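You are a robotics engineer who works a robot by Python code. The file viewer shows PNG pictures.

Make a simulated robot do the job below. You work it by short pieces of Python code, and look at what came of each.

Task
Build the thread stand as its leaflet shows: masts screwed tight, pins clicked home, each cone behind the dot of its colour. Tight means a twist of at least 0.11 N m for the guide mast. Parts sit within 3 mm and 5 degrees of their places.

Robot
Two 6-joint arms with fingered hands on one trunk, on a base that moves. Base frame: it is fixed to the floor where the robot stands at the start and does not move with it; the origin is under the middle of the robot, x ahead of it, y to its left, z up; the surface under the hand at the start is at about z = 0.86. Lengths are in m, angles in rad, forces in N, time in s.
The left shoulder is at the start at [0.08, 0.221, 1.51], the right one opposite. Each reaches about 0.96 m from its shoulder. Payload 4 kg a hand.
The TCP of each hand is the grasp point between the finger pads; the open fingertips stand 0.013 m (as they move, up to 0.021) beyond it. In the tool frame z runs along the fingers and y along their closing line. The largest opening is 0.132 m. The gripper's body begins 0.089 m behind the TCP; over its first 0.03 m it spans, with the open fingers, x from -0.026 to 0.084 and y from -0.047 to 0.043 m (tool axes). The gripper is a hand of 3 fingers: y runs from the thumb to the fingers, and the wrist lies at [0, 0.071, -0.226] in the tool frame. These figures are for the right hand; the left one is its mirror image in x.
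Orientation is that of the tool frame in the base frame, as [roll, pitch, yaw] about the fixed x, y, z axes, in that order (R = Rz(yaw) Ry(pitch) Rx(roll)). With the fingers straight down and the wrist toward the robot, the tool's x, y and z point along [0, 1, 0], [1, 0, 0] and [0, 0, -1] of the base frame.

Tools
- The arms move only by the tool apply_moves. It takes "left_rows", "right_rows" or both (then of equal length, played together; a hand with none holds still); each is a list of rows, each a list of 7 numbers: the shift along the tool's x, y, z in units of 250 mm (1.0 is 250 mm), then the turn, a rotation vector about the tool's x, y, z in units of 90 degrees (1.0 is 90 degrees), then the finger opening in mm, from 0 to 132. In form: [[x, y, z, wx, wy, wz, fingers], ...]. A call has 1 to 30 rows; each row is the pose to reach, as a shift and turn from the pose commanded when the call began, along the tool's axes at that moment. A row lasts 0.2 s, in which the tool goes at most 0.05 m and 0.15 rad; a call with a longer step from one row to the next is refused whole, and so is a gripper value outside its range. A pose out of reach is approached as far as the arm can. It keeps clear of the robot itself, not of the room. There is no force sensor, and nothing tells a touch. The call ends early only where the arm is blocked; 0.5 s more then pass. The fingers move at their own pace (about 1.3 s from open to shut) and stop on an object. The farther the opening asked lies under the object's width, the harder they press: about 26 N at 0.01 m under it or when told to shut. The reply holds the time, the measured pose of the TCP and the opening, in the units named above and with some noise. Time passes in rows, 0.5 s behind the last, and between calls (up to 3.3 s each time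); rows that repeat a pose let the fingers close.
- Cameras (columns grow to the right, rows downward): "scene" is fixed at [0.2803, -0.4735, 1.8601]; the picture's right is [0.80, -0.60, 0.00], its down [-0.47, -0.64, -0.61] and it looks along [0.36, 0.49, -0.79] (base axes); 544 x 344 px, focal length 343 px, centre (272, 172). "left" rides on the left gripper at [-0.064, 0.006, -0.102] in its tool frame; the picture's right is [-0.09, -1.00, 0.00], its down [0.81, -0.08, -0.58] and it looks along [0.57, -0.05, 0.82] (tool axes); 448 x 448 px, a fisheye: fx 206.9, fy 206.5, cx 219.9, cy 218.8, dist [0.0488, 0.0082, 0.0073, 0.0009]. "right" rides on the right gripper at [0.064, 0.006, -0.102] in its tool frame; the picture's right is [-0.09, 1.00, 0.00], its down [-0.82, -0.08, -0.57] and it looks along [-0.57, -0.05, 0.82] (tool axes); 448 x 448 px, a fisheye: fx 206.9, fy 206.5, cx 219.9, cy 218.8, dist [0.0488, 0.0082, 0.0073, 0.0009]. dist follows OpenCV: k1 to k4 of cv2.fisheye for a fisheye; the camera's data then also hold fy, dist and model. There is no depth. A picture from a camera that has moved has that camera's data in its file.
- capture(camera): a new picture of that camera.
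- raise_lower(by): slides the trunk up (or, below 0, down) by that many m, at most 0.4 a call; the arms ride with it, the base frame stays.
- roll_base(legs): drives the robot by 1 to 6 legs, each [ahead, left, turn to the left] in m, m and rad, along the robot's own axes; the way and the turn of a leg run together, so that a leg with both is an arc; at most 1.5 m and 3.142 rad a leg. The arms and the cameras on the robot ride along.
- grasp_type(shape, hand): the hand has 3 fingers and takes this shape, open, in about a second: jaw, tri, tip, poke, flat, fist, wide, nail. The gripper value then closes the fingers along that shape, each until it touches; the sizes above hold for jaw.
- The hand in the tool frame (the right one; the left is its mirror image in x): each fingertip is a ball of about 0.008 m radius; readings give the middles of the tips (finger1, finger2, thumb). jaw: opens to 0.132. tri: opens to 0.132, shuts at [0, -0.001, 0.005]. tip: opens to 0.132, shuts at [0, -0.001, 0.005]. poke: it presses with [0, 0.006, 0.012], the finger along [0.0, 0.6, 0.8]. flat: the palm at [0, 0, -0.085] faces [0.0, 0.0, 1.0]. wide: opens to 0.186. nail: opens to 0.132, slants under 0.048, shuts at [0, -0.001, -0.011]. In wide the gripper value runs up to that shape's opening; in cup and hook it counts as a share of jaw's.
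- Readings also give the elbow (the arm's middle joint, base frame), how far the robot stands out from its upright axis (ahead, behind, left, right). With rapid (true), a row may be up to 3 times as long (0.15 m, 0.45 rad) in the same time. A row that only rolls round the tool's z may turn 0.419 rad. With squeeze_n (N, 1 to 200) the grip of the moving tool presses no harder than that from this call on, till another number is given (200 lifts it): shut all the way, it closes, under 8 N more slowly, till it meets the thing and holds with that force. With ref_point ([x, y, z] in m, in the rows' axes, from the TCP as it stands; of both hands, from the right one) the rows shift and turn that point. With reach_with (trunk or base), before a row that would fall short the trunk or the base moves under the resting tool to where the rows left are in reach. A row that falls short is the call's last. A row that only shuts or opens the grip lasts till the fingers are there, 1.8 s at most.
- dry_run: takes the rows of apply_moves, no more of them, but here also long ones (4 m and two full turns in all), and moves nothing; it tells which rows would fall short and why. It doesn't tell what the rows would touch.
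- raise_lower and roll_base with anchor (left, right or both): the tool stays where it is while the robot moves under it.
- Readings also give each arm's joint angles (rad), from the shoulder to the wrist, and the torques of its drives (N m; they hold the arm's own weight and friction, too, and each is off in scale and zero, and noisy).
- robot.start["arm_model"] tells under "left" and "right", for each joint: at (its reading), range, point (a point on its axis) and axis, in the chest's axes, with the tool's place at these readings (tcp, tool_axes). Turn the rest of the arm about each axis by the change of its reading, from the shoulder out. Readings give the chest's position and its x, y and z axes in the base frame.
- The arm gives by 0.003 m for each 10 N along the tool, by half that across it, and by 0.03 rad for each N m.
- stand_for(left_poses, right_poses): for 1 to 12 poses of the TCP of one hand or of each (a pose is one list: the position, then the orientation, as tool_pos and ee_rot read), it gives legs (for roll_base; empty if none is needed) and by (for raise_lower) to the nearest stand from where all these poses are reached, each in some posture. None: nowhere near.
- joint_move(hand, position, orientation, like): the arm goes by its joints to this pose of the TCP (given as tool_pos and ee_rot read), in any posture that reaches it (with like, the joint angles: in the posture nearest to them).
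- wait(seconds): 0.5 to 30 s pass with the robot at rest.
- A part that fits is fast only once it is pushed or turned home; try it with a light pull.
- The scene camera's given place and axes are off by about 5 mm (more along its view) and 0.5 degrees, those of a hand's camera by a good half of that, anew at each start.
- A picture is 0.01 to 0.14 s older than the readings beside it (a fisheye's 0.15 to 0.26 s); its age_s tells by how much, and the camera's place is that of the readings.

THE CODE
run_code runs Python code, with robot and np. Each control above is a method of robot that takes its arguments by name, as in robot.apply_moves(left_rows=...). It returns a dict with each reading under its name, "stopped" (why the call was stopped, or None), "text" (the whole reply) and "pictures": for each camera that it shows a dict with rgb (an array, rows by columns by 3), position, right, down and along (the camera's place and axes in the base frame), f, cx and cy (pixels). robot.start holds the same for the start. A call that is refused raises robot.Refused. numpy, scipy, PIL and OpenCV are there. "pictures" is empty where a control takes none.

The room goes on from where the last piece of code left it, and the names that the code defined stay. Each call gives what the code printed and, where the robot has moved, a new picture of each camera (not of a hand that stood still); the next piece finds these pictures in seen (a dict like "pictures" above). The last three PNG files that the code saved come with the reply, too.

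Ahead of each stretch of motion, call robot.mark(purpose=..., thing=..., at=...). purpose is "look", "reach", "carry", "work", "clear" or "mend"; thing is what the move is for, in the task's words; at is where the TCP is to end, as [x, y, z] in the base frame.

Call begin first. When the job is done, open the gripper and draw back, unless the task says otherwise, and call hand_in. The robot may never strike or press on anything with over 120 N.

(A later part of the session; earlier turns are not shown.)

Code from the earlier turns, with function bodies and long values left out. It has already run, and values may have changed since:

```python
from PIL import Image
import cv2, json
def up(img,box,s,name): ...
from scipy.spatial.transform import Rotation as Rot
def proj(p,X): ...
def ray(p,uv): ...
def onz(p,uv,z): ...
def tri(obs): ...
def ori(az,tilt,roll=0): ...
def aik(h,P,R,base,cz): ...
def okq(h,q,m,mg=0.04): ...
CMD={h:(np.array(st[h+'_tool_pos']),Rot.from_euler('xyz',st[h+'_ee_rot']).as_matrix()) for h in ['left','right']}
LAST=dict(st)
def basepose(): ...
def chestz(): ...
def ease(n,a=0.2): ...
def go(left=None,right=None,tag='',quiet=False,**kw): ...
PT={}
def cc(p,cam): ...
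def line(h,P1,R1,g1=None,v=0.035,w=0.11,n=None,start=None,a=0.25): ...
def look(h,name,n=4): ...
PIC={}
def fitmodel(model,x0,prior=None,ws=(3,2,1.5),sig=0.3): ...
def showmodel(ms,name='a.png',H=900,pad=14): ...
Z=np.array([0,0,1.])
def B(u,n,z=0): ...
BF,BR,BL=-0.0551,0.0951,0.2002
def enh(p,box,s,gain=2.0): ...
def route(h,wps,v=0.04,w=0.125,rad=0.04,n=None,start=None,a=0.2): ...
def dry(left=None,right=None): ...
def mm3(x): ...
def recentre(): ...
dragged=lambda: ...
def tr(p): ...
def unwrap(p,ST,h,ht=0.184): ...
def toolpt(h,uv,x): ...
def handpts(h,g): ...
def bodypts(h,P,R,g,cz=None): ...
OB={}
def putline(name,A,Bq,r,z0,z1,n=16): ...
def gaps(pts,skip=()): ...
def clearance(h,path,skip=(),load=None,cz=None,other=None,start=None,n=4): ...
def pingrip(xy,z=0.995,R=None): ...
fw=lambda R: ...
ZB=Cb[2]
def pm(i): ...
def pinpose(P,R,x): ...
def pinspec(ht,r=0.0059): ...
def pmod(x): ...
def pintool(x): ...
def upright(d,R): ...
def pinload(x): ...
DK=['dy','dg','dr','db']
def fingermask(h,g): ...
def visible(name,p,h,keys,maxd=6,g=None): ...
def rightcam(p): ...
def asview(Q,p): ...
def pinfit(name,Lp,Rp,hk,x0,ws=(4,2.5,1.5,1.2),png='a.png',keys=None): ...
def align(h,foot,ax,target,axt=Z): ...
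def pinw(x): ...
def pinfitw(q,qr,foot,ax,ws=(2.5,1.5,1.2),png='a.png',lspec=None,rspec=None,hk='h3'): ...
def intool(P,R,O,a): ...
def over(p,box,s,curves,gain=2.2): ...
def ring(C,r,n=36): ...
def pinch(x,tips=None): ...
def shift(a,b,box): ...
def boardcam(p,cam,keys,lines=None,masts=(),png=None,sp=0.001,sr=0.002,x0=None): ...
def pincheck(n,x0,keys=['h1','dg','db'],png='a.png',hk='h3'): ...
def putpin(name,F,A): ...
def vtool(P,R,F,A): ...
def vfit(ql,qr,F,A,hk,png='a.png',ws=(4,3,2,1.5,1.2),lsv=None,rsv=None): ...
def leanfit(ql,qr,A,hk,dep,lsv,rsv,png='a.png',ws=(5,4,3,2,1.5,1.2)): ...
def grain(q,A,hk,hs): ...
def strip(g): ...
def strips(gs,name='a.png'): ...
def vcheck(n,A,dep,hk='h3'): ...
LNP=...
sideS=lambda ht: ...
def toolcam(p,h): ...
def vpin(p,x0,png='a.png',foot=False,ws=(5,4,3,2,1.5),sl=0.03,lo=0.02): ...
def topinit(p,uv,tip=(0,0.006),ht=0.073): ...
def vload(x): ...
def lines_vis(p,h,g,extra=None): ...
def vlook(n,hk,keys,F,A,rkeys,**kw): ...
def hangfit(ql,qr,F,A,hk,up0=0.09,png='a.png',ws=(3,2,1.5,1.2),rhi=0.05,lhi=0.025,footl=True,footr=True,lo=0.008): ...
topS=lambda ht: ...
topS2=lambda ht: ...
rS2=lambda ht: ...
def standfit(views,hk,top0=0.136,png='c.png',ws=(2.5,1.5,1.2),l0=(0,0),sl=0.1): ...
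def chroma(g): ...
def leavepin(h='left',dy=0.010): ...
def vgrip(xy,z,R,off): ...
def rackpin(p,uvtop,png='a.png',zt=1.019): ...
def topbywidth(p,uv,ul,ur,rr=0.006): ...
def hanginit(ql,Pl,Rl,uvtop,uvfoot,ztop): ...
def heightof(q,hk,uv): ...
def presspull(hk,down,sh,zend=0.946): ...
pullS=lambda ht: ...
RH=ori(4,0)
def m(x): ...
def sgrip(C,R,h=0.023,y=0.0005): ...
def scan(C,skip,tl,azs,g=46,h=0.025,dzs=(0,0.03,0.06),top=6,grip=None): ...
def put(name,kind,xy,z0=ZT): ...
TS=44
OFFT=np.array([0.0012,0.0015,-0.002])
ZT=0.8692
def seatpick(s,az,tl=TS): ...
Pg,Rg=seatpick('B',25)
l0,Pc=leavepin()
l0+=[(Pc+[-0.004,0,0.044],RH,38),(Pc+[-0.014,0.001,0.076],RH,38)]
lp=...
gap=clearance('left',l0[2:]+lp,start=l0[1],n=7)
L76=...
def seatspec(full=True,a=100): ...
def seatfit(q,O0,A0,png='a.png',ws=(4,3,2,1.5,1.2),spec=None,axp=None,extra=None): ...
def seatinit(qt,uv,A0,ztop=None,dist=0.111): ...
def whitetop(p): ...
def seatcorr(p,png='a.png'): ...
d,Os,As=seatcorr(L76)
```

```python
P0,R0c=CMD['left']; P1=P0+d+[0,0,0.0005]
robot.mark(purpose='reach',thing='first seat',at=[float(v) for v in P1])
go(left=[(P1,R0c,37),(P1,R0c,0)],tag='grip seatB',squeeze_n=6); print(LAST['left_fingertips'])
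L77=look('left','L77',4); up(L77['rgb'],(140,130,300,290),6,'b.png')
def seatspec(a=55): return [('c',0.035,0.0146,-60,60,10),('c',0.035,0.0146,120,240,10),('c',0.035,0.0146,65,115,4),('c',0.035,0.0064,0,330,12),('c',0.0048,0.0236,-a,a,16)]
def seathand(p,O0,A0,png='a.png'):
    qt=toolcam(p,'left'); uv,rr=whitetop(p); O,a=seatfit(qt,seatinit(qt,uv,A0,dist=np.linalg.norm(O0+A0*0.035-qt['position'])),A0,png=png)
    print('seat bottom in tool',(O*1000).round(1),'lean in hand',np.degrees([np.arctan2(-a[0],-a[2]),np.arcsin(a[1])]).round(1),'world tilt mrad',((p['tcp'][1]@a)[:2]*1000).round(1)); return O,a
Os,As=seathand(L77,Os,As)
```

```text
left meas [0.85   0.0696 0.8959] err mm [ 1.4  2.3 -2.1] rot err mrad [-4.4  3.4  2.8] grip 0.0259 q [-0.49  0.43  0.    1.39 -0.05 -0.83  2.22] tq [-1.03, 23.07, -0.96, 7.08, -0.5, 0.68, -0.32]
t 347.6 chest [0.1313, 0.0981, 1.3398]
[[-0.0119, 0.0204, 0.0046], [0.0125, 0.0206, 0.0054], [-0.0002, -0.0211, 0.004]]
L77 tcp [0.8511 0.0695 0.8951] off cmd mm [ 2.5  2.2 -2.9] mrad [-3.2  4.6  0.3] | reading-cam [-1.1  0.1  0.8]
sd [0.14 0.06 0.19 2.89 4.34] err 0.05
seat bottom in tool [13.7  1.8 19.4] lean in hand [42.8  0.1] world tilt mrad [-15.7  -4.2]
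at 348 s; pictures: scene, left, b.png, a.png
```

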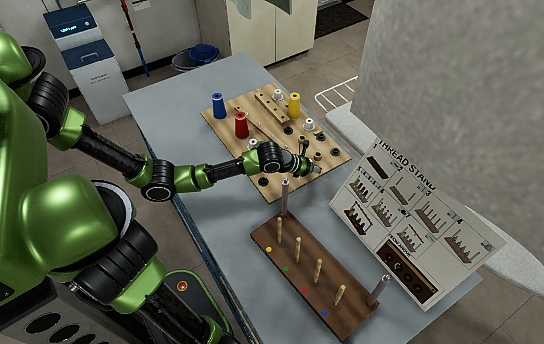

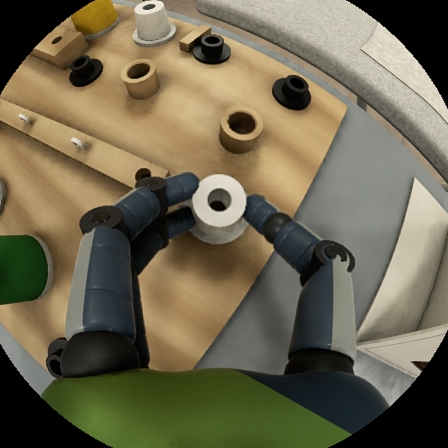

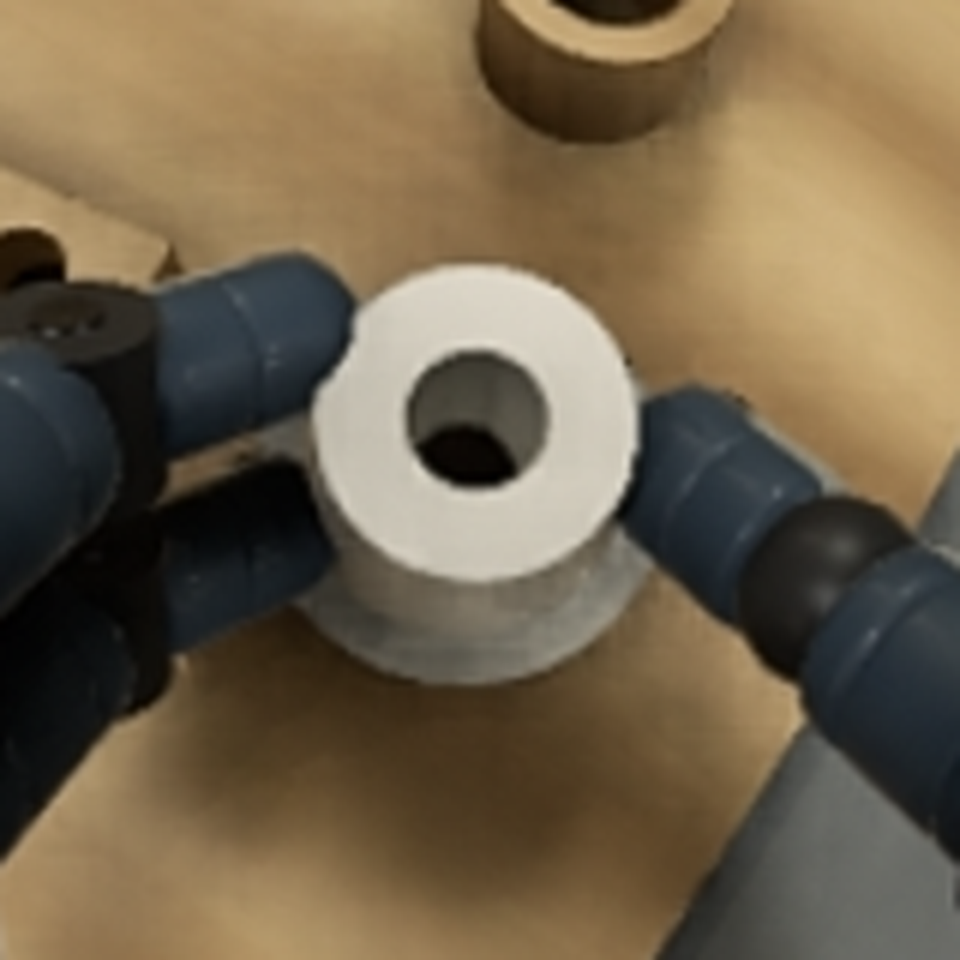

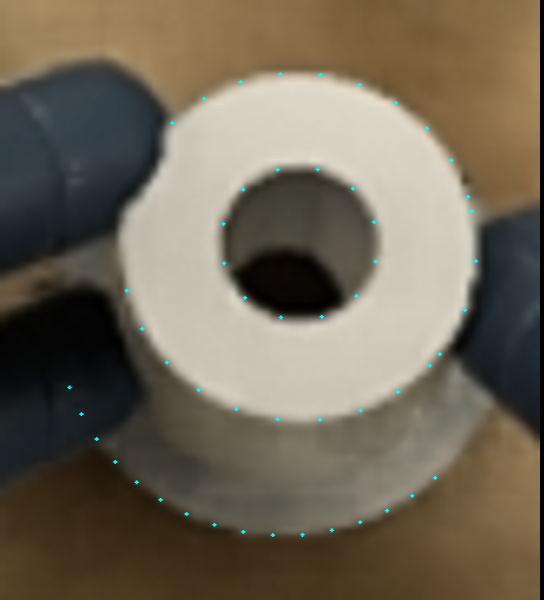

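```python
def seatload(O,a):
    e1=np.cross(a,[0,1,0]); e1/=np.linalg.norm(e1); e2=np.cross(a,e1)
    return (np.array([np.r_[O+a*0.004+0.0196*(np.cos(t)*e1+np.sin(t)*e2),0.004] for t in np.linspace(0,6.28,16)]+[np.r_[O+a*0.02,0.018]]),26)
PH=0.138; OFFB=np.array([0.0015,0.0012,-0.0005])
def hoverpose(hk,O,a,gap=0.008,az=0,ht=PH):
    R_=upright(a,ori(az,np.degrees(np.arctan2(-a[0],-a[2])))); return PT[hk]+Z*(ht+gap)-R_@O-OFFB,R_
OB.pop('seatB')
Ph,Rh=hoverpose('h3',Os,As,az=-3); P0,R0c=CMD['left']
lp=route('left',[(P0+[0,0,0.04],R0c,0),((0.78,0.085,1.0),ori(18,43),0),((0.66,0.07,1.065),ori(8,43),0),((0.575,0.01,1.075),Rh,0),((0.578,-0.2,1.075),Rh,0),(Ph+[0,0,0.012],Rh,0)],v=0.04,rad=0.03,a=0.2)+[(Ph+[0,0,0.004],Rh,0),(Ph+[0,0,0.001],Rh,0),(Ph,Rh,0)]
gap=clearance('left',lp,load=seatload(Os,As),skip=('table',),n=7); print(len(lp))
if gap>0.005 and dry(lp):
    robot.mark(purpose='carry',thing='first seat',at=[float(v) for v in Ph])
    go(left=lp,tag='carry seatB'); print(LAST['left_fingertips'])
    L78=look('left','L78',6); R78=look('right','R78',4)
    Os,As=seathand(L78,Os,As)
    Image.fromarray(np.hstack([enh(L78,(170,160,270,260),7,1.2),enh(R78,(160,300,230,370),10,1.2)])).save('b.png')
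```

```text
left gaps mm [('p0', 10, 24), ('p1', 25, 18), ('bar', 25, 0), ('mast1', 26, 0), ('cup2', 26, 0), ('p2', 30, 16), ('p3', 31, 14)]
25
left rows 25 bad 0 max step [0.0389 0.0706]
['every row is in reach']
left meas [ 0.5932 -0.3411  1.0528] err mm [ 3.7  1.5 -0. ] rot err mrad [ 0.9  2.4 -0.8] grip 0.0235 q [-1.18  0.81  0.    1.19 -0.23 -1.06  2.43] tq [-1.49, 28.54, -1.06, 6.51, -0.37, 0.34, -0.27]
t 353.0 chest [0.1309, 0.0967, 1.3399]
[[-0.0113, 0.0177, 0.0041], [0.0121, 0.0178, 0.0038], [-0.0003, -0.0183, 0.0034]]
L78 tcp [ 0.5944 -0.3395  1.0525] off cmd mm [ 4.9  3.1 -0.3] mrad [-0.5  2.  -0.1] | reading-cam [-1.2 -1.6  0.3]
R78 tcp [ 0.4708 -0.501   0.954 ] off cmd mm [ 0.8 -1.   3. ] mrad [-6.4 -2.2  4. ] | reading-cam [ 0.  -1.3 -0.3]
sd [ 0.47  0.17  0.48 14.66  9.49] err 0.11
seat bottom in tool [10.4  4.8 23.5] lean in hand [35.8 -5.3] world tilt mrad [-123.1  -87.6]
at 353 s; pictures: scene, left, a.png, b.png
```

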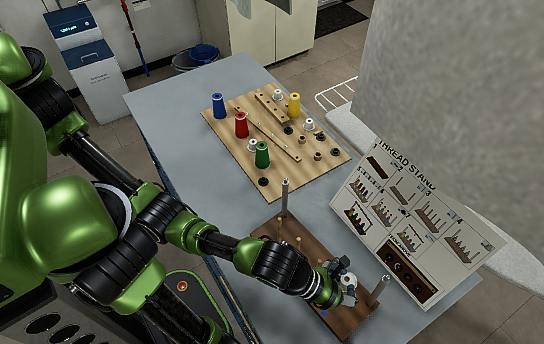

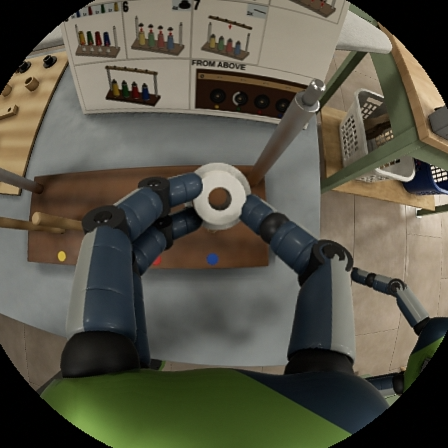

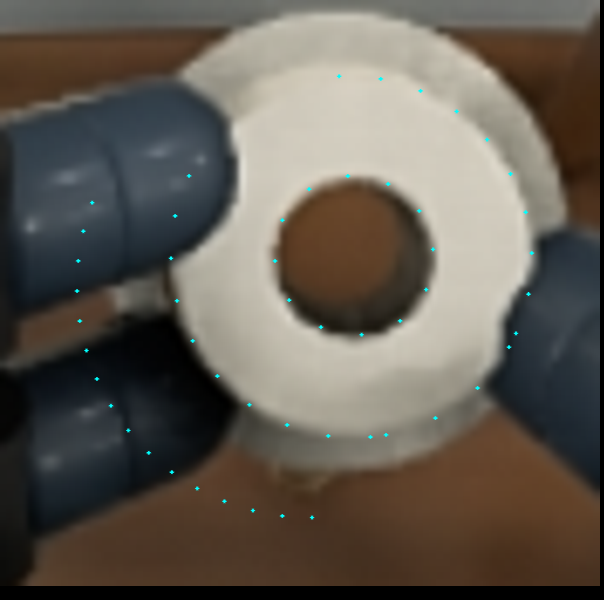

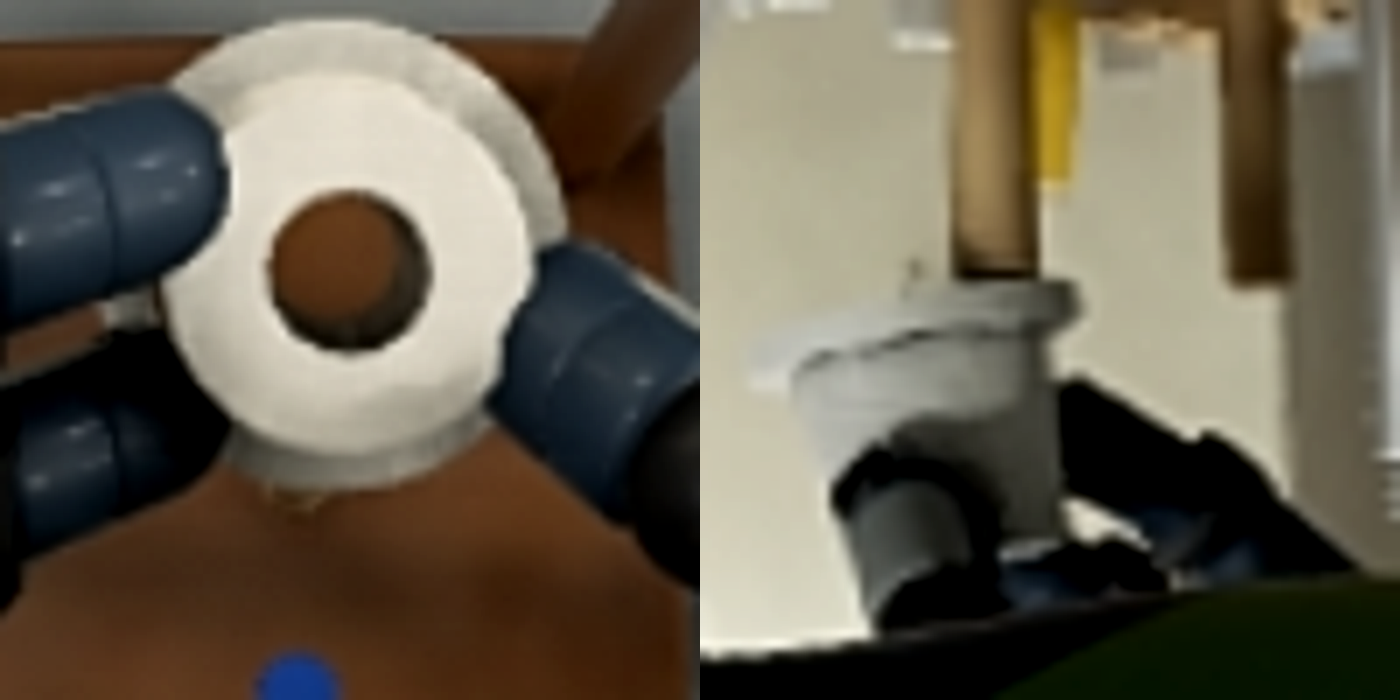

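```python
ql,Pl,Rl=boardcam(L78,'left',['db','dy'],lines_vis(L78,'left',24),png='c.png'); qr,Pr,Rr=boardcam(R78,'right',DK,LNP)
def fitw(model,x0,prior=None,ws=(3,2,1.5,1.2)): return fitmodel(model,x0,prior=prior,ws=ws)
def arc(O,a,h,rad,a0,a1,n,ref):
    """polyline pieces of a circle; angles counted from ref (a direction)"""
    e1=ref-a*(ref@a); e1/=np.linalg.norm(e1); e2=np.cross(a,e1); o=[]
    for t in np.radians(np.linspace(a0,a1,n)):
        X=O+a*h+rad*(np.cos(t)*e1+np.sin(t)*e2); T=-np.sin(t)*e1+np.cos(t)*e2; o.append(('l',X,X+T*1e-5,1))
    return o
def seatworld(ql,Pl,Rl,O0,A0,qr=None,png='a.png',far=(-75,35),near=(150,200),ws=(3,2,1.5,1.2),rs=None):
    ref=Rl[:,2]
    def pose(x):
        a=np.r_[x[3:5],1.]; a/=np.linalg.norm(a); return x[:3]-a*0.02,a
    def m(x):
        O,a=pose(x); sp=arc(O,a,0.035,0.0064,0,330,12,ref)+arc(O,a,0.035,0.0146,-60,30,8,ref)+arc(O,a,0.035,0.0146,125,215,10,ref)
        if far: sp+=arc(O,a,0.0048,0.0236,*far,14,ref)
        if near: sp+=arc(O,a,0.0048,0.0236,*near,8,ref)
        o=[(ql,O,a,sp)]
        if qr is not None: o.append((qr,O,a,rs or [('s',0.008,0.018,0.022,0.0162,1,6),('s',0.008,0.018,0.022,0.0162,-1,6)]))
        return o
    x,sd,e=fitmodel(m,np.r_[O0+A0*0.02,A0[:2]/A0[2]],ws=ws); O,a=pose(x); at=Rl.T@a; ot=Rl.T@(O-Pl)
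    print('sd',(sd*1000).round(2),'err',round(e,2),'axis',a.round(3),'in hand',(ot*1000).round(1),np.degrees([np.arctan2(-at[0],-at[2]),np.arcsin(at[1])]).round(1),'tips above bottom',round((np.array([0,0,0.0045])-ot)@at*1000,1))
    if png:
        ms=m(x)
        if qr is not None: ms[1]=(qr,O,a,ms[1][3]+[('c',0,0.0236,-90,90,14),('c',0.0048,0.0236,-90,90,14),('c',0.035,0.0146,-90,90,10)])
        showmodel(ms,png,H=600,pad=10)
    return O,a
T=ql['position']+ray(ql,(170+350/7-.5,160+268/7-.5))[0]*0.1135; Fl=ql['position']+ray(ql,(170+335/7-.5,160+252/7-.5))[0]*0.1435; A0=(T-Fl)/np.linalg.norm(T-Fl); print(A0)
Ow,Aw=seatworld(ql,Pl,Rl,T-A0*0.035,A0,qr); TOP3=PT['h3']+Z*PH; print('bottom - pin top',((Ow-TOP3)*1000).round(1))
```

```text
d [ 2.3  1.2  0.1 -1.4  0.2  0.5] err 0.09 tcp-cmd [ 3.7  0.7 -0.5] mrad [-0.6  3.3 -0.7]
d [ 0.4 -1.  -1.  -0.7  0.4 -0.5] err 0.08 tcp-cmd [-0.2 -2.   2.7] mrad [-5.9 -2.8  4.5]
[-0.2736  0.0019  0.9618]
sd [0.07 0.06 0.25 2.71 3.8 ] err 0.13 axis [-0.267  0.003  0.964] in hand [ 6.6  2.  27.1] [27.1 -0.6] tips above bottom 23.2
bottom - pin top [12.6 -0.8  7.2]
at 353 s; pictures: c.png, a.png
```

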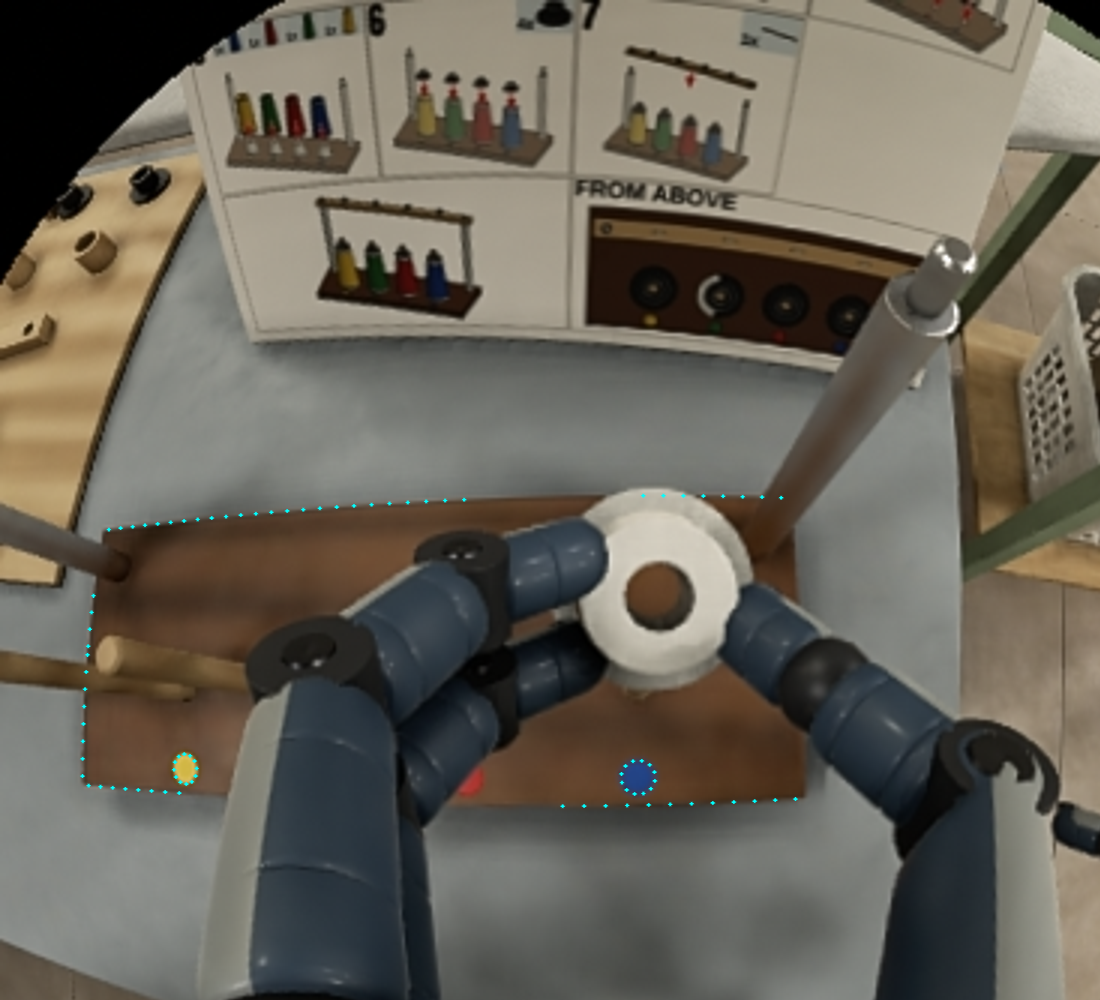

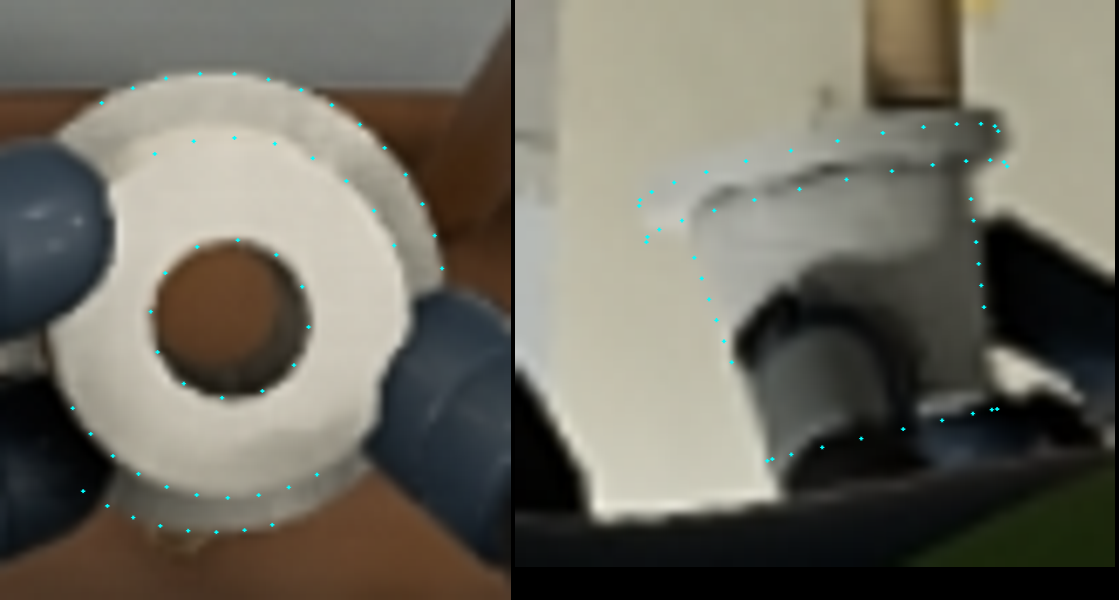

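```python
Ow2=Ow-[0,0,0.0012]
Pu,Ru=align('left',Ow2,Aw,TOP3+[-0.0008,0,0.007]); print(Pu-CMD['left'][0])
ps=line('left',Pu,Ru,n=3); ps[0]=(ps[0][0]+[0,0,0.002],ps[0][1],0); ps[1]=(ps[1][0]+[0,0,0.002],ps[1][1],0); ps+=[(Pu-[0,0,0.001],Ru,0)]
robot.mark(purpose='carry',thing='first seat',at=[float(v) for v in ps[-1][0]])
Ot,At=Rl.T@(Ow-Pl),Rl.T@Aw
go(left=ps,tag='level seatB'); print(LAST['left_fingertips'])
L79=look('left','L79',6); R79=look('right','R79',4)
def lines_vis(p,h,g,rad=45):
    m=fingermask(h,g).copy().astype(np.uint8); 
    if g>15: cv2.circle(m,(219,203),rad,1,-1)
    q=cc(p,h); o=[]
    segs=[(B(u,BR),B(u+0.03,BR)) for u in np.arange(-0.195,0.17,0.04)]+[(B(u,BF),B(u+0.03,BF)) for u in np.arange(-0.195,0.17,0.04)]+[(B(s*BL,n),B(s*BL,n+0.03)) for s in(1,-1) for n in(-0.05,-0.01,0.025)]
    for a,b in segs:
        uv=proj(q,np.linspace(a,b,5)).round().astype(int)
        if (uv<3).any() or (uv>444).any() or (np.hypot(uv[:,0]-220,uv[:,1]-219)>235).any(): continue
        if any(m[max(0,v-3):v+4,max(0,u-3):u+4].any() for u,v in uv): continue
        o.append(('l',a,b,4))
    return o
ql,Pl,Rl=boardcam(L79,'left',['db','dy'],lines_vis(L79,'left',24)); qr,Pr,Rr=boardcam(R79,'right',DK,LNP)
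Ow,Aw=seatworld(ql,Pl,Rl,Pl+Rl@Ot,Rl@At,qr,near=(165,200)); print('bottom - pin top',((Ow-TOP3)*1000).round(1))
cv=[(ring(TOP3,0.0045),(255,0,0))]
Image.fromarray(np.hstack([over(ql,(190,165,250,225),11,cv,1.2),over(qr,(160,305,220,365),11,cv,1.2)])).save('b.png')
```

```text
[-0.0058  0.0007  0.0047]
left meas [ 0.5861 -0.3409  1.0545] err mm [ 2.4  1.  -2. ] rot err mrad [-0.6  0.8 -0. ] grip 0.0235 q [-1.12  0.91  0.    1.12  0.   -1.2   2.47] tq [-1.29, 32.01, -0.87, 6.76, -0.45, 0.62, -0.29]
t 354.4 chest [0.1311, 0.0965, 1.3398]
[[-0.0113, 0.0177, 0.0041], [0.0121, 0.0178, 0.0038], [-0.0007, -0.02, 0.003]]
L79 tcp [ 0.5879 -0.3406  1.0549] off cmd mm [ 4.2  1.3 -1.7] mrad [ 0.  -0.7  1.6] | reading-cam [-1.8 -0.3 -0.4]
R79 tcp [ 0.4708 -0.5011  0.954 ] off cmd mm [ 0.8 -1.1  3. ] mrad [-6.5 -2.2  3.9] | reading-cam [-0.1 -1.3 -0.3]
d [ 0.5  1.1 -0.3 -1.2 -1.1  1. ] err 0.08 tcp-cmd [ 3.   0.8 -1.2] mrad [1.  0.4 0.4]
d [ 0.4 -1.  -1.1 -0.6  0.5 -0.8] err 0.09 tcp-cmd [-0.2 -2.2  2.7] mrad [-6.1 -2.9  4.7]
sd [0.04 0.06 0.24 2.27 3.63] err 0.11 axis [-0.02  -0.009  1.   ] in hand [ 6.3  2.1 27.2] [26.1 -1. ] tips above bottom 23.2
bottom - pin top [-0.5  0.2  7.5]
at 354 s; pictures: scene, left, a.png, b.png
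```

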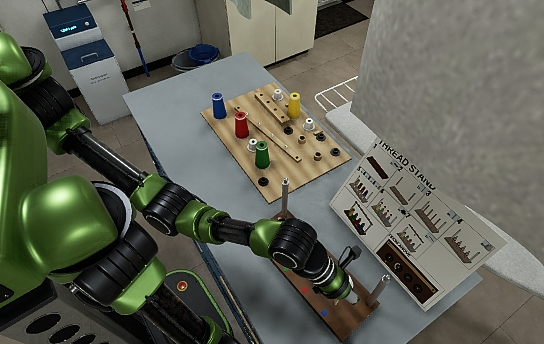

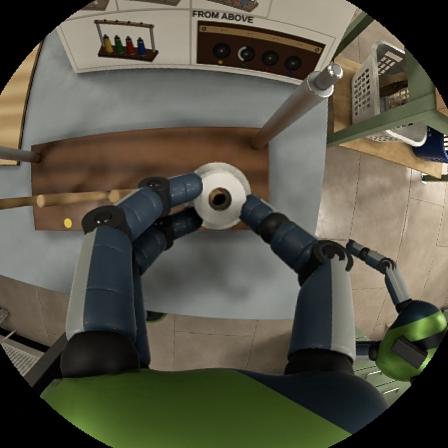

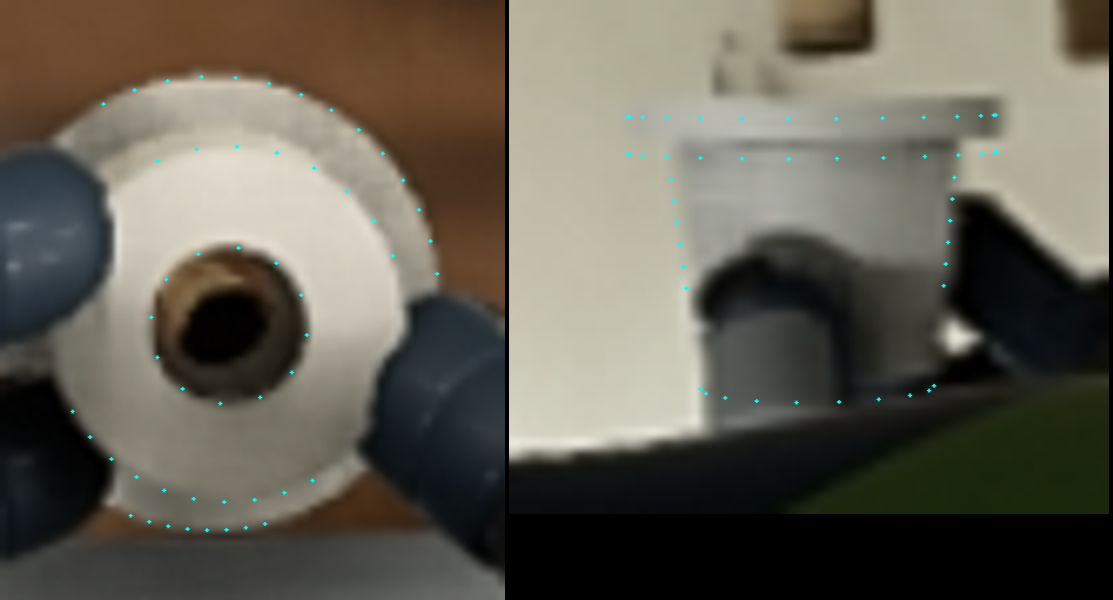

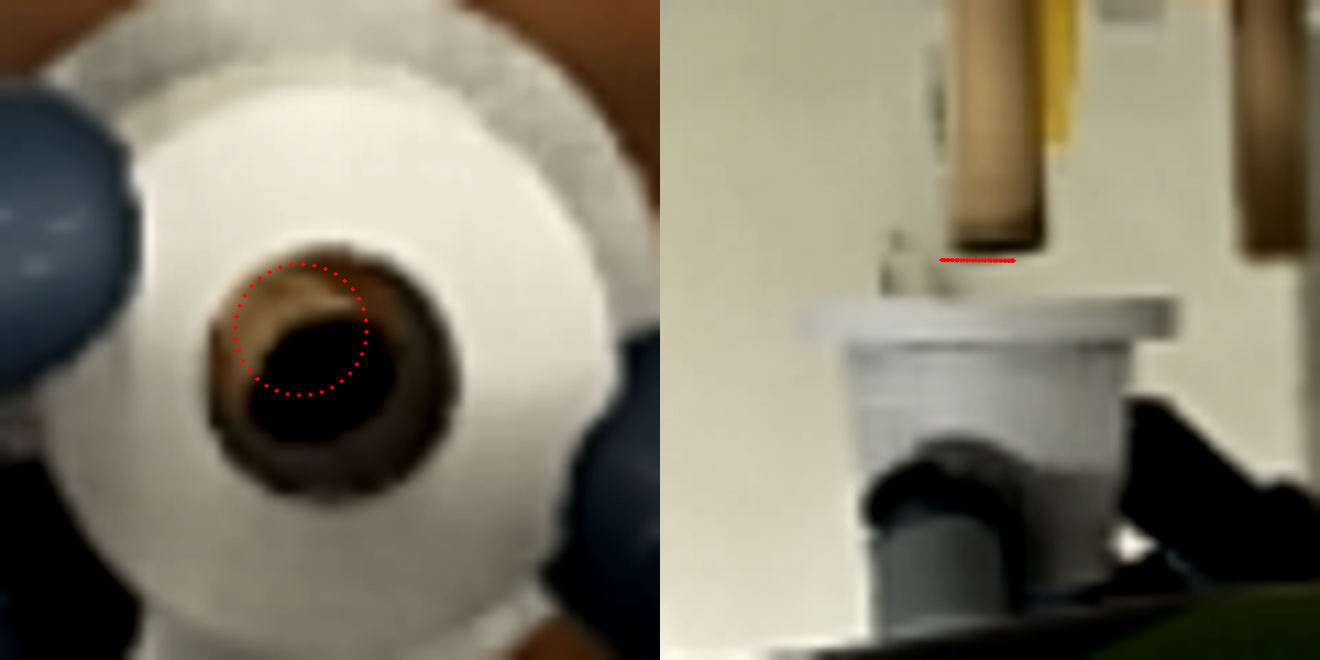

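```python
X,e=tri([(ql,(190+324/11-.5,165+387/11-.5)),(qr,(190.1,327.3))]); print(((X-TOP3)*1000).round(1),e)
print('from left only',((onz(ql,(190+324/11-.5,165+387/11-.5),TOP3[2])[0]-TOP3)*1000).round(1))
for k in ('R76','R78','R79'):
    q_,_,_=boardcam(PIC[k],'right',DK,LNP); standfit([(q_,lambda ht:sideS(ht)[:2])],'h3',sl=0.01,png=None)
Image.fromarray(enh(L79,(203,181,237,215),26,2.2)).save('a.png')
```

```text
[-3.9 -1.7 -1.2] [array([ 0.01, -0.02]), array([0.01, 0.  ])]
from left only [-3.9 -1.7  0. ]
d [ 0.6 -1.  -1.  -0.7  0.5 -0.5] err 0.09 tcp-cmd [-0.2 -1.9  2.6] mrad [-5.8 -2.5  4.6]
h3 lean mrad [-3.7 -0.2] height 150.54 sd [   9.02    9.38 7587.68] 0.15
d [ 0.4 -1.  -1.  -0.7  0.4 -0.5] err 0.08 tcp-cmd [-0.2 -2.   2.7] mrad [-5.9 -2.8  4.5]
h3 lean mrad [-6.6  1.3] height 146.0 sd [    8.75     9.84 10768.05] 0.18
d [ 0.4 -1.  -1.1 -0.6  0.5 -0.8] err 0.09 tcp-cmd [-0.2 -2.2  2.7] mrad [-6.1 -2.9  4.7]
h3 lean mrad [-19.1  11.2] height 164.65 sd [  6.45   8.87 654.55] 0.2
at 354 s; pictures: a.png
```

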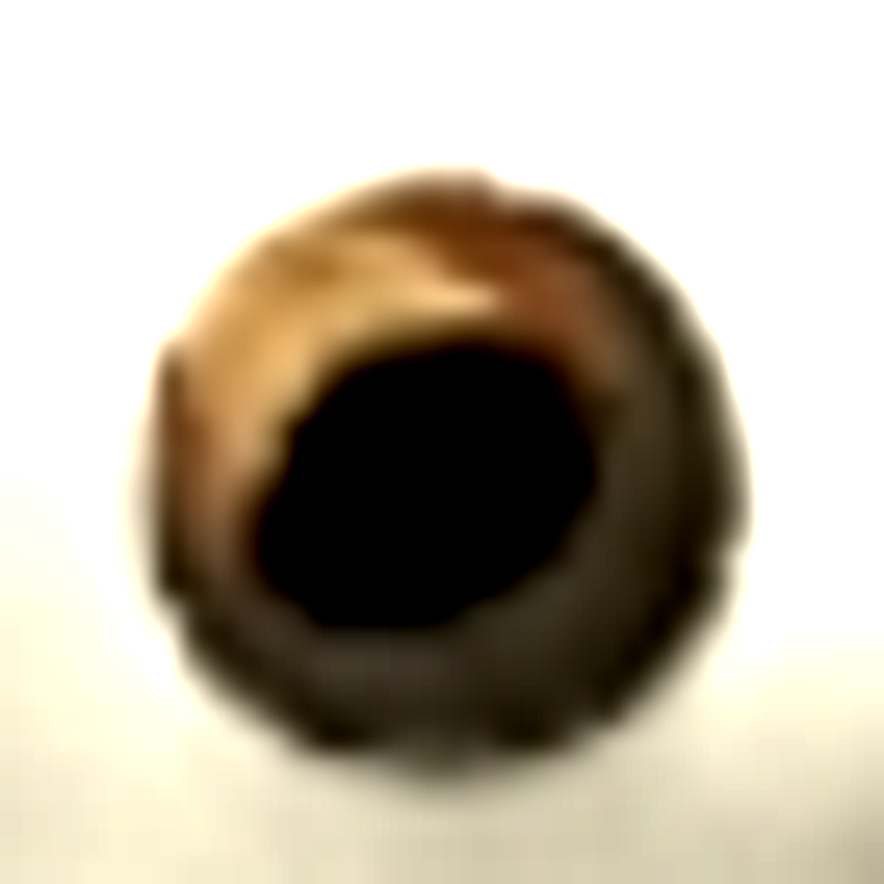

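```python
Ow2=Ow-[0,0,0.0018]; TG=np.r_[X[:2],TOP3[2]]
Pu,Ru=align('left',Ow2,Aw,TG+[0,0,0.003]); print(Pu-CMD['left'][0])
Ot,At=Rl.T@(Ow-Pl),Rl.T@Aw
robot.mark(purpose='carry',thing='first seat',at=[float(v) for v in Pu])
go(left=[(Pu+[0,0,0.001],Ru,0),(Pu,Ru,0)],tag='centre seatB'); print(LAST['left_fingertips'])
def seatlook(n,hk,Ot,At,keys,box,far=(-75,35),near=(165,200),useR=True):
    Lp=look('left','L'+n,6); Rp=look('right','R'+n,4)
    ql,Pl,Rl=boardcam(Lp,'left',keys,lines_vis(Lp,'left',24)); qr,Pr,Rr=boardcam(Rp,'right',DK,LNP)
    Ow,Aw=seatworld(ql,Pl,Rl,Pl+Rl@Ot,Rl@At,qr if useR else None,near=near,far=far); T=PT[hk]+Z*PH; print('bottom - nominal pin top',((Ow-T)*1000).round(1))
    cv=[(ring(np.r_[Ow[:2],T[2]],0.0045),(255,0,0))]; u=proj(qr,T)[0].round().astype(int)
    Image.fromarray(np.hstack([over(ql,box,16,cv,1.6),over(qr,(u[0]-20,u[1]-16,u[0]+20,u[1]+24),16,cv,1.2)])).save('b.png')
    return Ow,Aw,ql,qr,Pl,Rl
Ow,Aw,ql,qr,Pl,Rl=seatlook('80','h3',Ot,At,['db','dy'],(200,178,240,218))
```

```text
[-0.0028 -0.0017 -0.0025]
left meas [ 0.5837 -0.3418  1.0536] err mm [ 2.8  1.8 -0.4] rot err mrad [ 1.8  1.4 -1.6] grip 0.0235 q [-1.12  0.91  0.    1.12  0.02 -1.2   2.48] tq [-0.65, 31.34, -0.81, 6.83, -0.35, 0.67, -0.31]
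t 355.0 chest [0.1313, 0.0966, 1.3398]
[[-0.0113, 0.0177, 0.0041], [0.0121, 0.0178, 0.0038], [-0.0007, -0.02, 0.003]]
L80 tcp [ 0.5849 -0.3429  1.0538] off cmd mm [ 4.   0.7 -0.3] mrad [0.6 1.3 0.5] | reading-cam [-1.2  1.1 -0.2]
R80 tcp [ 0.471  -0.5011  0.9539] off cmd mm [ 1.  -1.1  2.9] mrad [-6.4 -2.1  4. ] | reading-cam [-0.1 -1.3 -0.2]
d [-0.3  0.5  0.5 -0.5 -2.3  0.1] err 0.11 tcp-cmd [ 3.3  1.2 -0.7] mrad [ 2.8  1.9 -0. ]
d [ 0.4 -1.  -1.1 -0.6  0.7 -0.6] err 0.09 tcp-cmd [-0.1 -2.2  2.7] mrad [-5.9 -2.5  4.9]
sd [0.04 0.06 0.25 2.3  3.61] err 0.11 axis [ 0.    -0.002  1.   ] in hand [ 6.3  2.1 27.2] [26.1 -1. ] tips above bottom 23.2
bottom - nominal pin top [-3.6 -1.3  5.4]
at 355 s; pictures: scene, left, a.png, b.png
```

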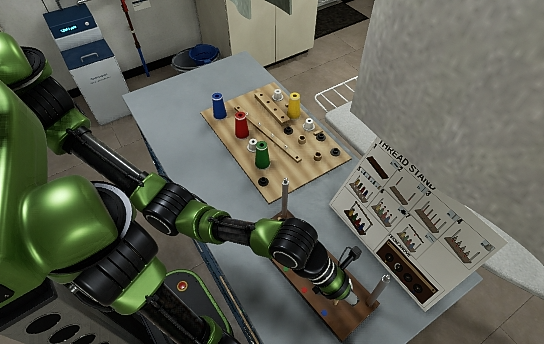

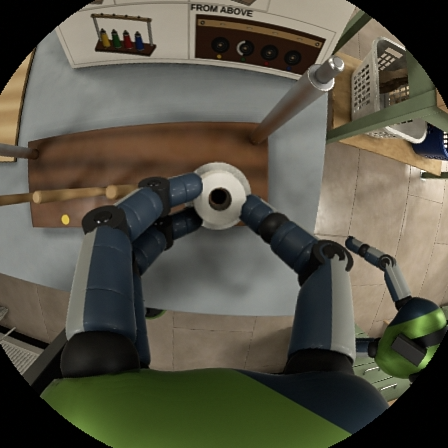

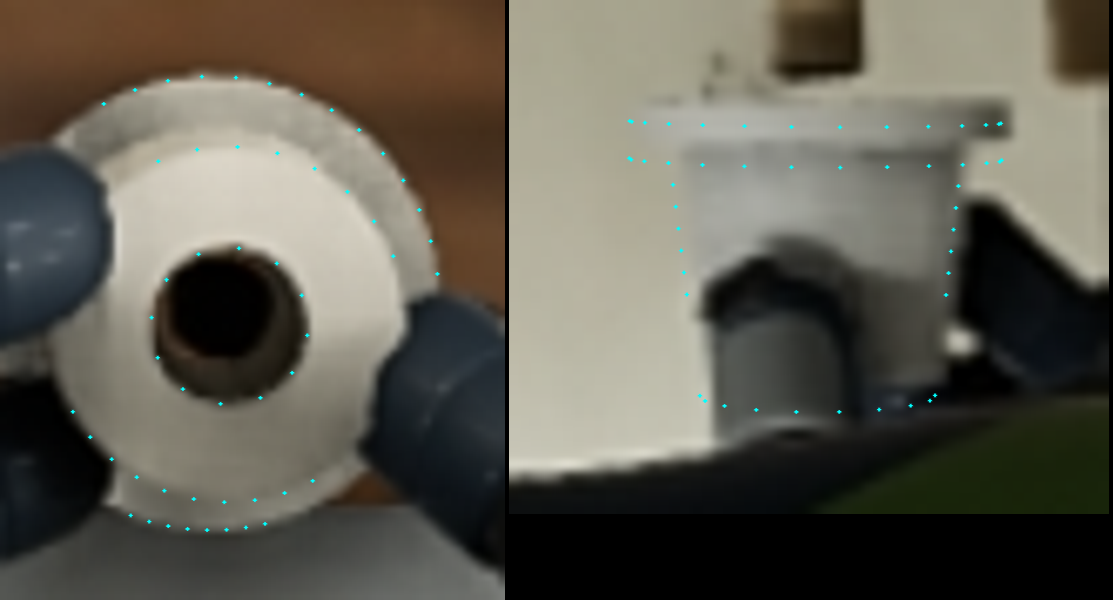

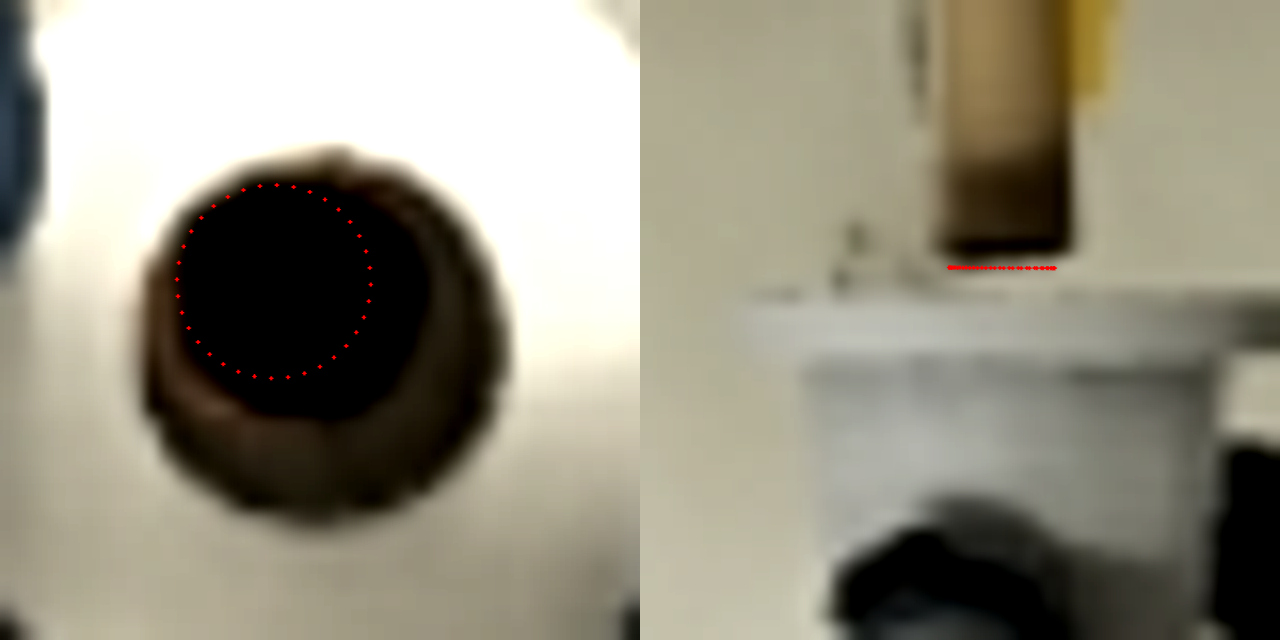

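```python
P0,R0c=CMD['left']; sh=np.array([-0.0003,-0.0007,0])
ps=[(P0+sh-Z*d,R0c,0) for d in (0.0015,0.005,0.010,0.015,0.018)]
robot.mark(purpose='carry',thing='first seat',at=[float(v) for v in ps[-1][0]])
go(left=ps,tag='seatB on'); print(LAST['left_fingertips'])
Ow,Aw,ql,qr,Pl,Rl=seatlook('81','h3',Ot,At,['db','dy'],(200,178,240,218))
```

```text
left meas [ 0.584  -0.3427  1.0358] err mm [ 3.4  1.6 -0.2] rot err mrad [1.8 1.4 0.4] grip 0.0235 q [-1.12  0.89  0.    1.1   0.02 -1.16  2.48] tq [-1.44, 31.53, -0.93, 7.21, -0.44, 0.67, -0.31]
t 356.4 chest [0.1313, 0.0965, 1.3398]
[[-0.0113, 0.0177, 0.0041], [0.0121, 0.0178, 0.0038], [-0.0007, -0.02, 0.003]]
L81 tcp [ 0.5843 -0.3429  1.0352] off cmd mm [ 3.7  1.4 -0.9] mrad [0.3 1.4 0.2] | reading-cam [-0.3  0.2  0.6]
R81 tcp [ 0.471  -0.5011  0.9539] off cmd mm [ 1.  -1.1  2.9] mrad [-6.4 -2.1  4. ] | reading-cam [-0.1 -1.4 -0.2]
d [ 0.   1.5 -0.6 -1.  -0.8  0.8] err 0.07 tcp-cmd [ 2.1  1.4 -0. ] mrad [ 1.   2.4 -0.8]
d [ 0.5 -1.  -1.1 -0.7  0.6 -0.8] err 0.1 tcp-cmd [-0.1 -2.1  2.7] mrad [-6.  -2.8  4.8]
sd [0.04 0.06 0.25 2.31 3.66] err 0.09 axis [0.001 0.001 1.   ] in hand [ 6.3  2.  27.3] [26.1 -0.9] tips above bottom 23.2
bottom - nominal pin top [ -5.1  -1.9 -12. ]
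at 356 s; pictures: scene, left, a.png, b.png
```

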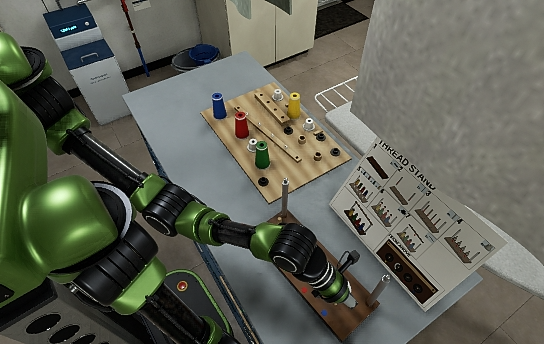

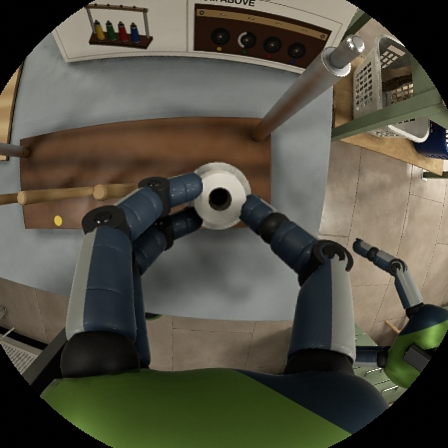

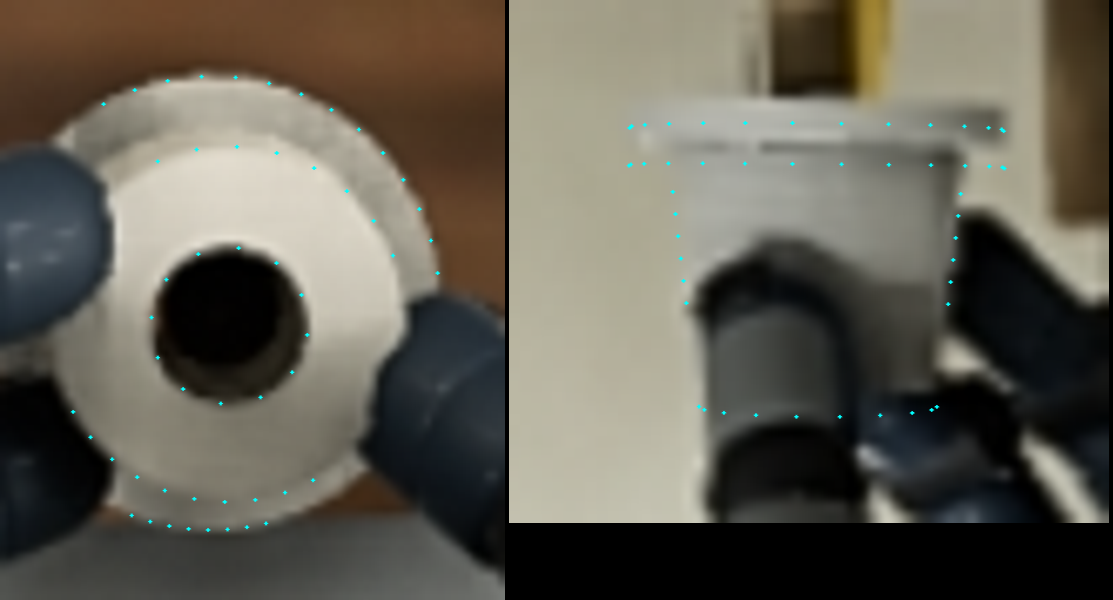

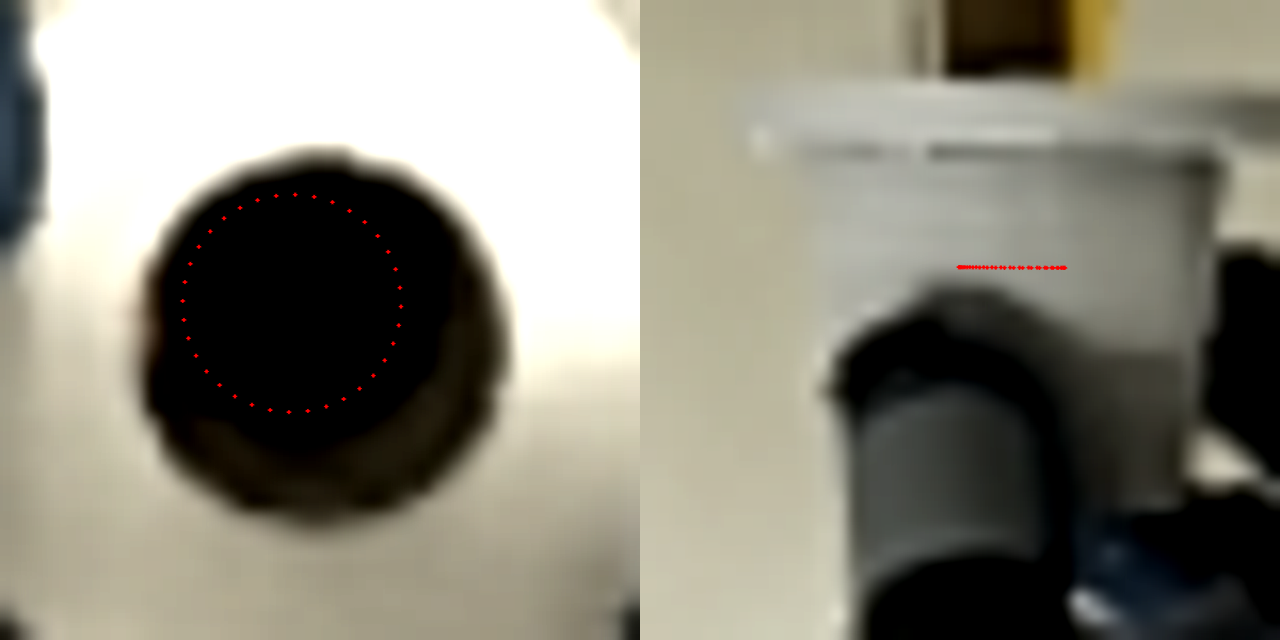

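```python
def slide(hk,Ow,Aw,Pl,Rl,hc,tend,zb=0.001,base=0.0,v=0.022,dz=-0.002):
    """hc: height of the grip point above the part's bottom; the part ends with its bottom at base+zb over the board"""
    P0,R0c=CMD['left']; Cw=Ow+Aw*hc; Ct=Rl.T@(Cw-Pl); off=Cw-(P0+R0c@Ct)
    t0=np.degrees(np.arccos(-R0c[2,2])); ax=np.cross(R0c[:,2],-Z); ax/=np.linalg.norm(ax)
    z0=Cw[2]; z1=ZB+base+zb+hc-dz; n=int(np.ceil((z0-z1)/v*1.25)); o=[]
    for s in ease(n,0.25):
        w=np.clip(s/0.35,0,1); k=np.clip((s-0.15)/0.6,0,1); k=k*k*(3-2*k)*0.4+k*0.6
        R_=Rot.from_rotvec(-ax*np.radians(max(tend-t0,0))*k).as_matrix()@R0c
        C=np.r_[Cw[:2]+(PT[hk][:2]-Cw[:2])*w,z0+(z1-z0)*s]; o.append((C-off-R_@Ct,R_,0))
    return o
ps=slide('h3',Ow,Aw,Pl,Rl,0.0232,46,v=0.02); print(len(ps),np.degrees(np.arccos(-ps[-1][1][2,2])),ps[-1][0])
gap=clearance('left',ps,skip=('table',),n=4)
for p_,R_,g in ps[-4:]: print((R_.T@(PT['h3']+Z*PH-p_-OFFB)*1000).round(0))
if dry(ps):
    robot.mark(purpose='carry',thing='first seat',at=[float(v) for v in ps[-1][0]])
    go(left=ps,tag='seatB down'); print(LAST['left_fingertips'])
    L82=look('left','L82',3); R82=look('right','R82',4)
    Image.fromarray(np.hstack([enh(L82,(150,60,290,270),4,1.3),enh(R82,(160,215,244,335),7,1.3)])).save('b.png')
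```

```text
8 46.000000000000014 [ 0.5846 -0.3423  0.9107]
left gaps mm [('p0', -8, 1), ('board', 8, 7), ('other arm', 19, 7), ('p1', 30, 3)]
[-52.  -0. -44.]
[-68.  -1. -55.]
[-79.  -1. -65.]
[-85.  -1. -71.]
left rows 8 bad 0 max step [0.0196 0.1048]
['every row is in reach']
left meas [ 0.587  -0.3404  0.9115] err mm [2.4 1.9 0.8] rot err mrad [-3.   1.   1.8] grip 0.0237 q [-1.2   0.7   0.    0.96 -0.38 -0.67  2.6 ] tq [-0.86, 26.31, -0.76, 5.33, -0.37, 0.29, -0.15]
t 358.4 chest [0.1306, 0.097, 1.34]
[[-0.0113, 0.0177, 0.0041], [0.0121, 0.0178, 0.0038], [-0.0007, -0.02, 0.003]]
L82 tcp [ 0.5873 -0.341   0.9114] off cmd mm [2.7 1.3 0.7] mrad [-2.6 -0.9  3.9] | reading-cam [-0.3  0.6  0.1]
R82 tcp [ 0.4708 -0.501   0.9542] off cmd mm [ 0.8 -1.   3.2] mrad [-6.6 -2.3  4. ] | reading-cam [-0.  -1.3 -0.3]
at 358 s; pictures: scene, left, b.png
```

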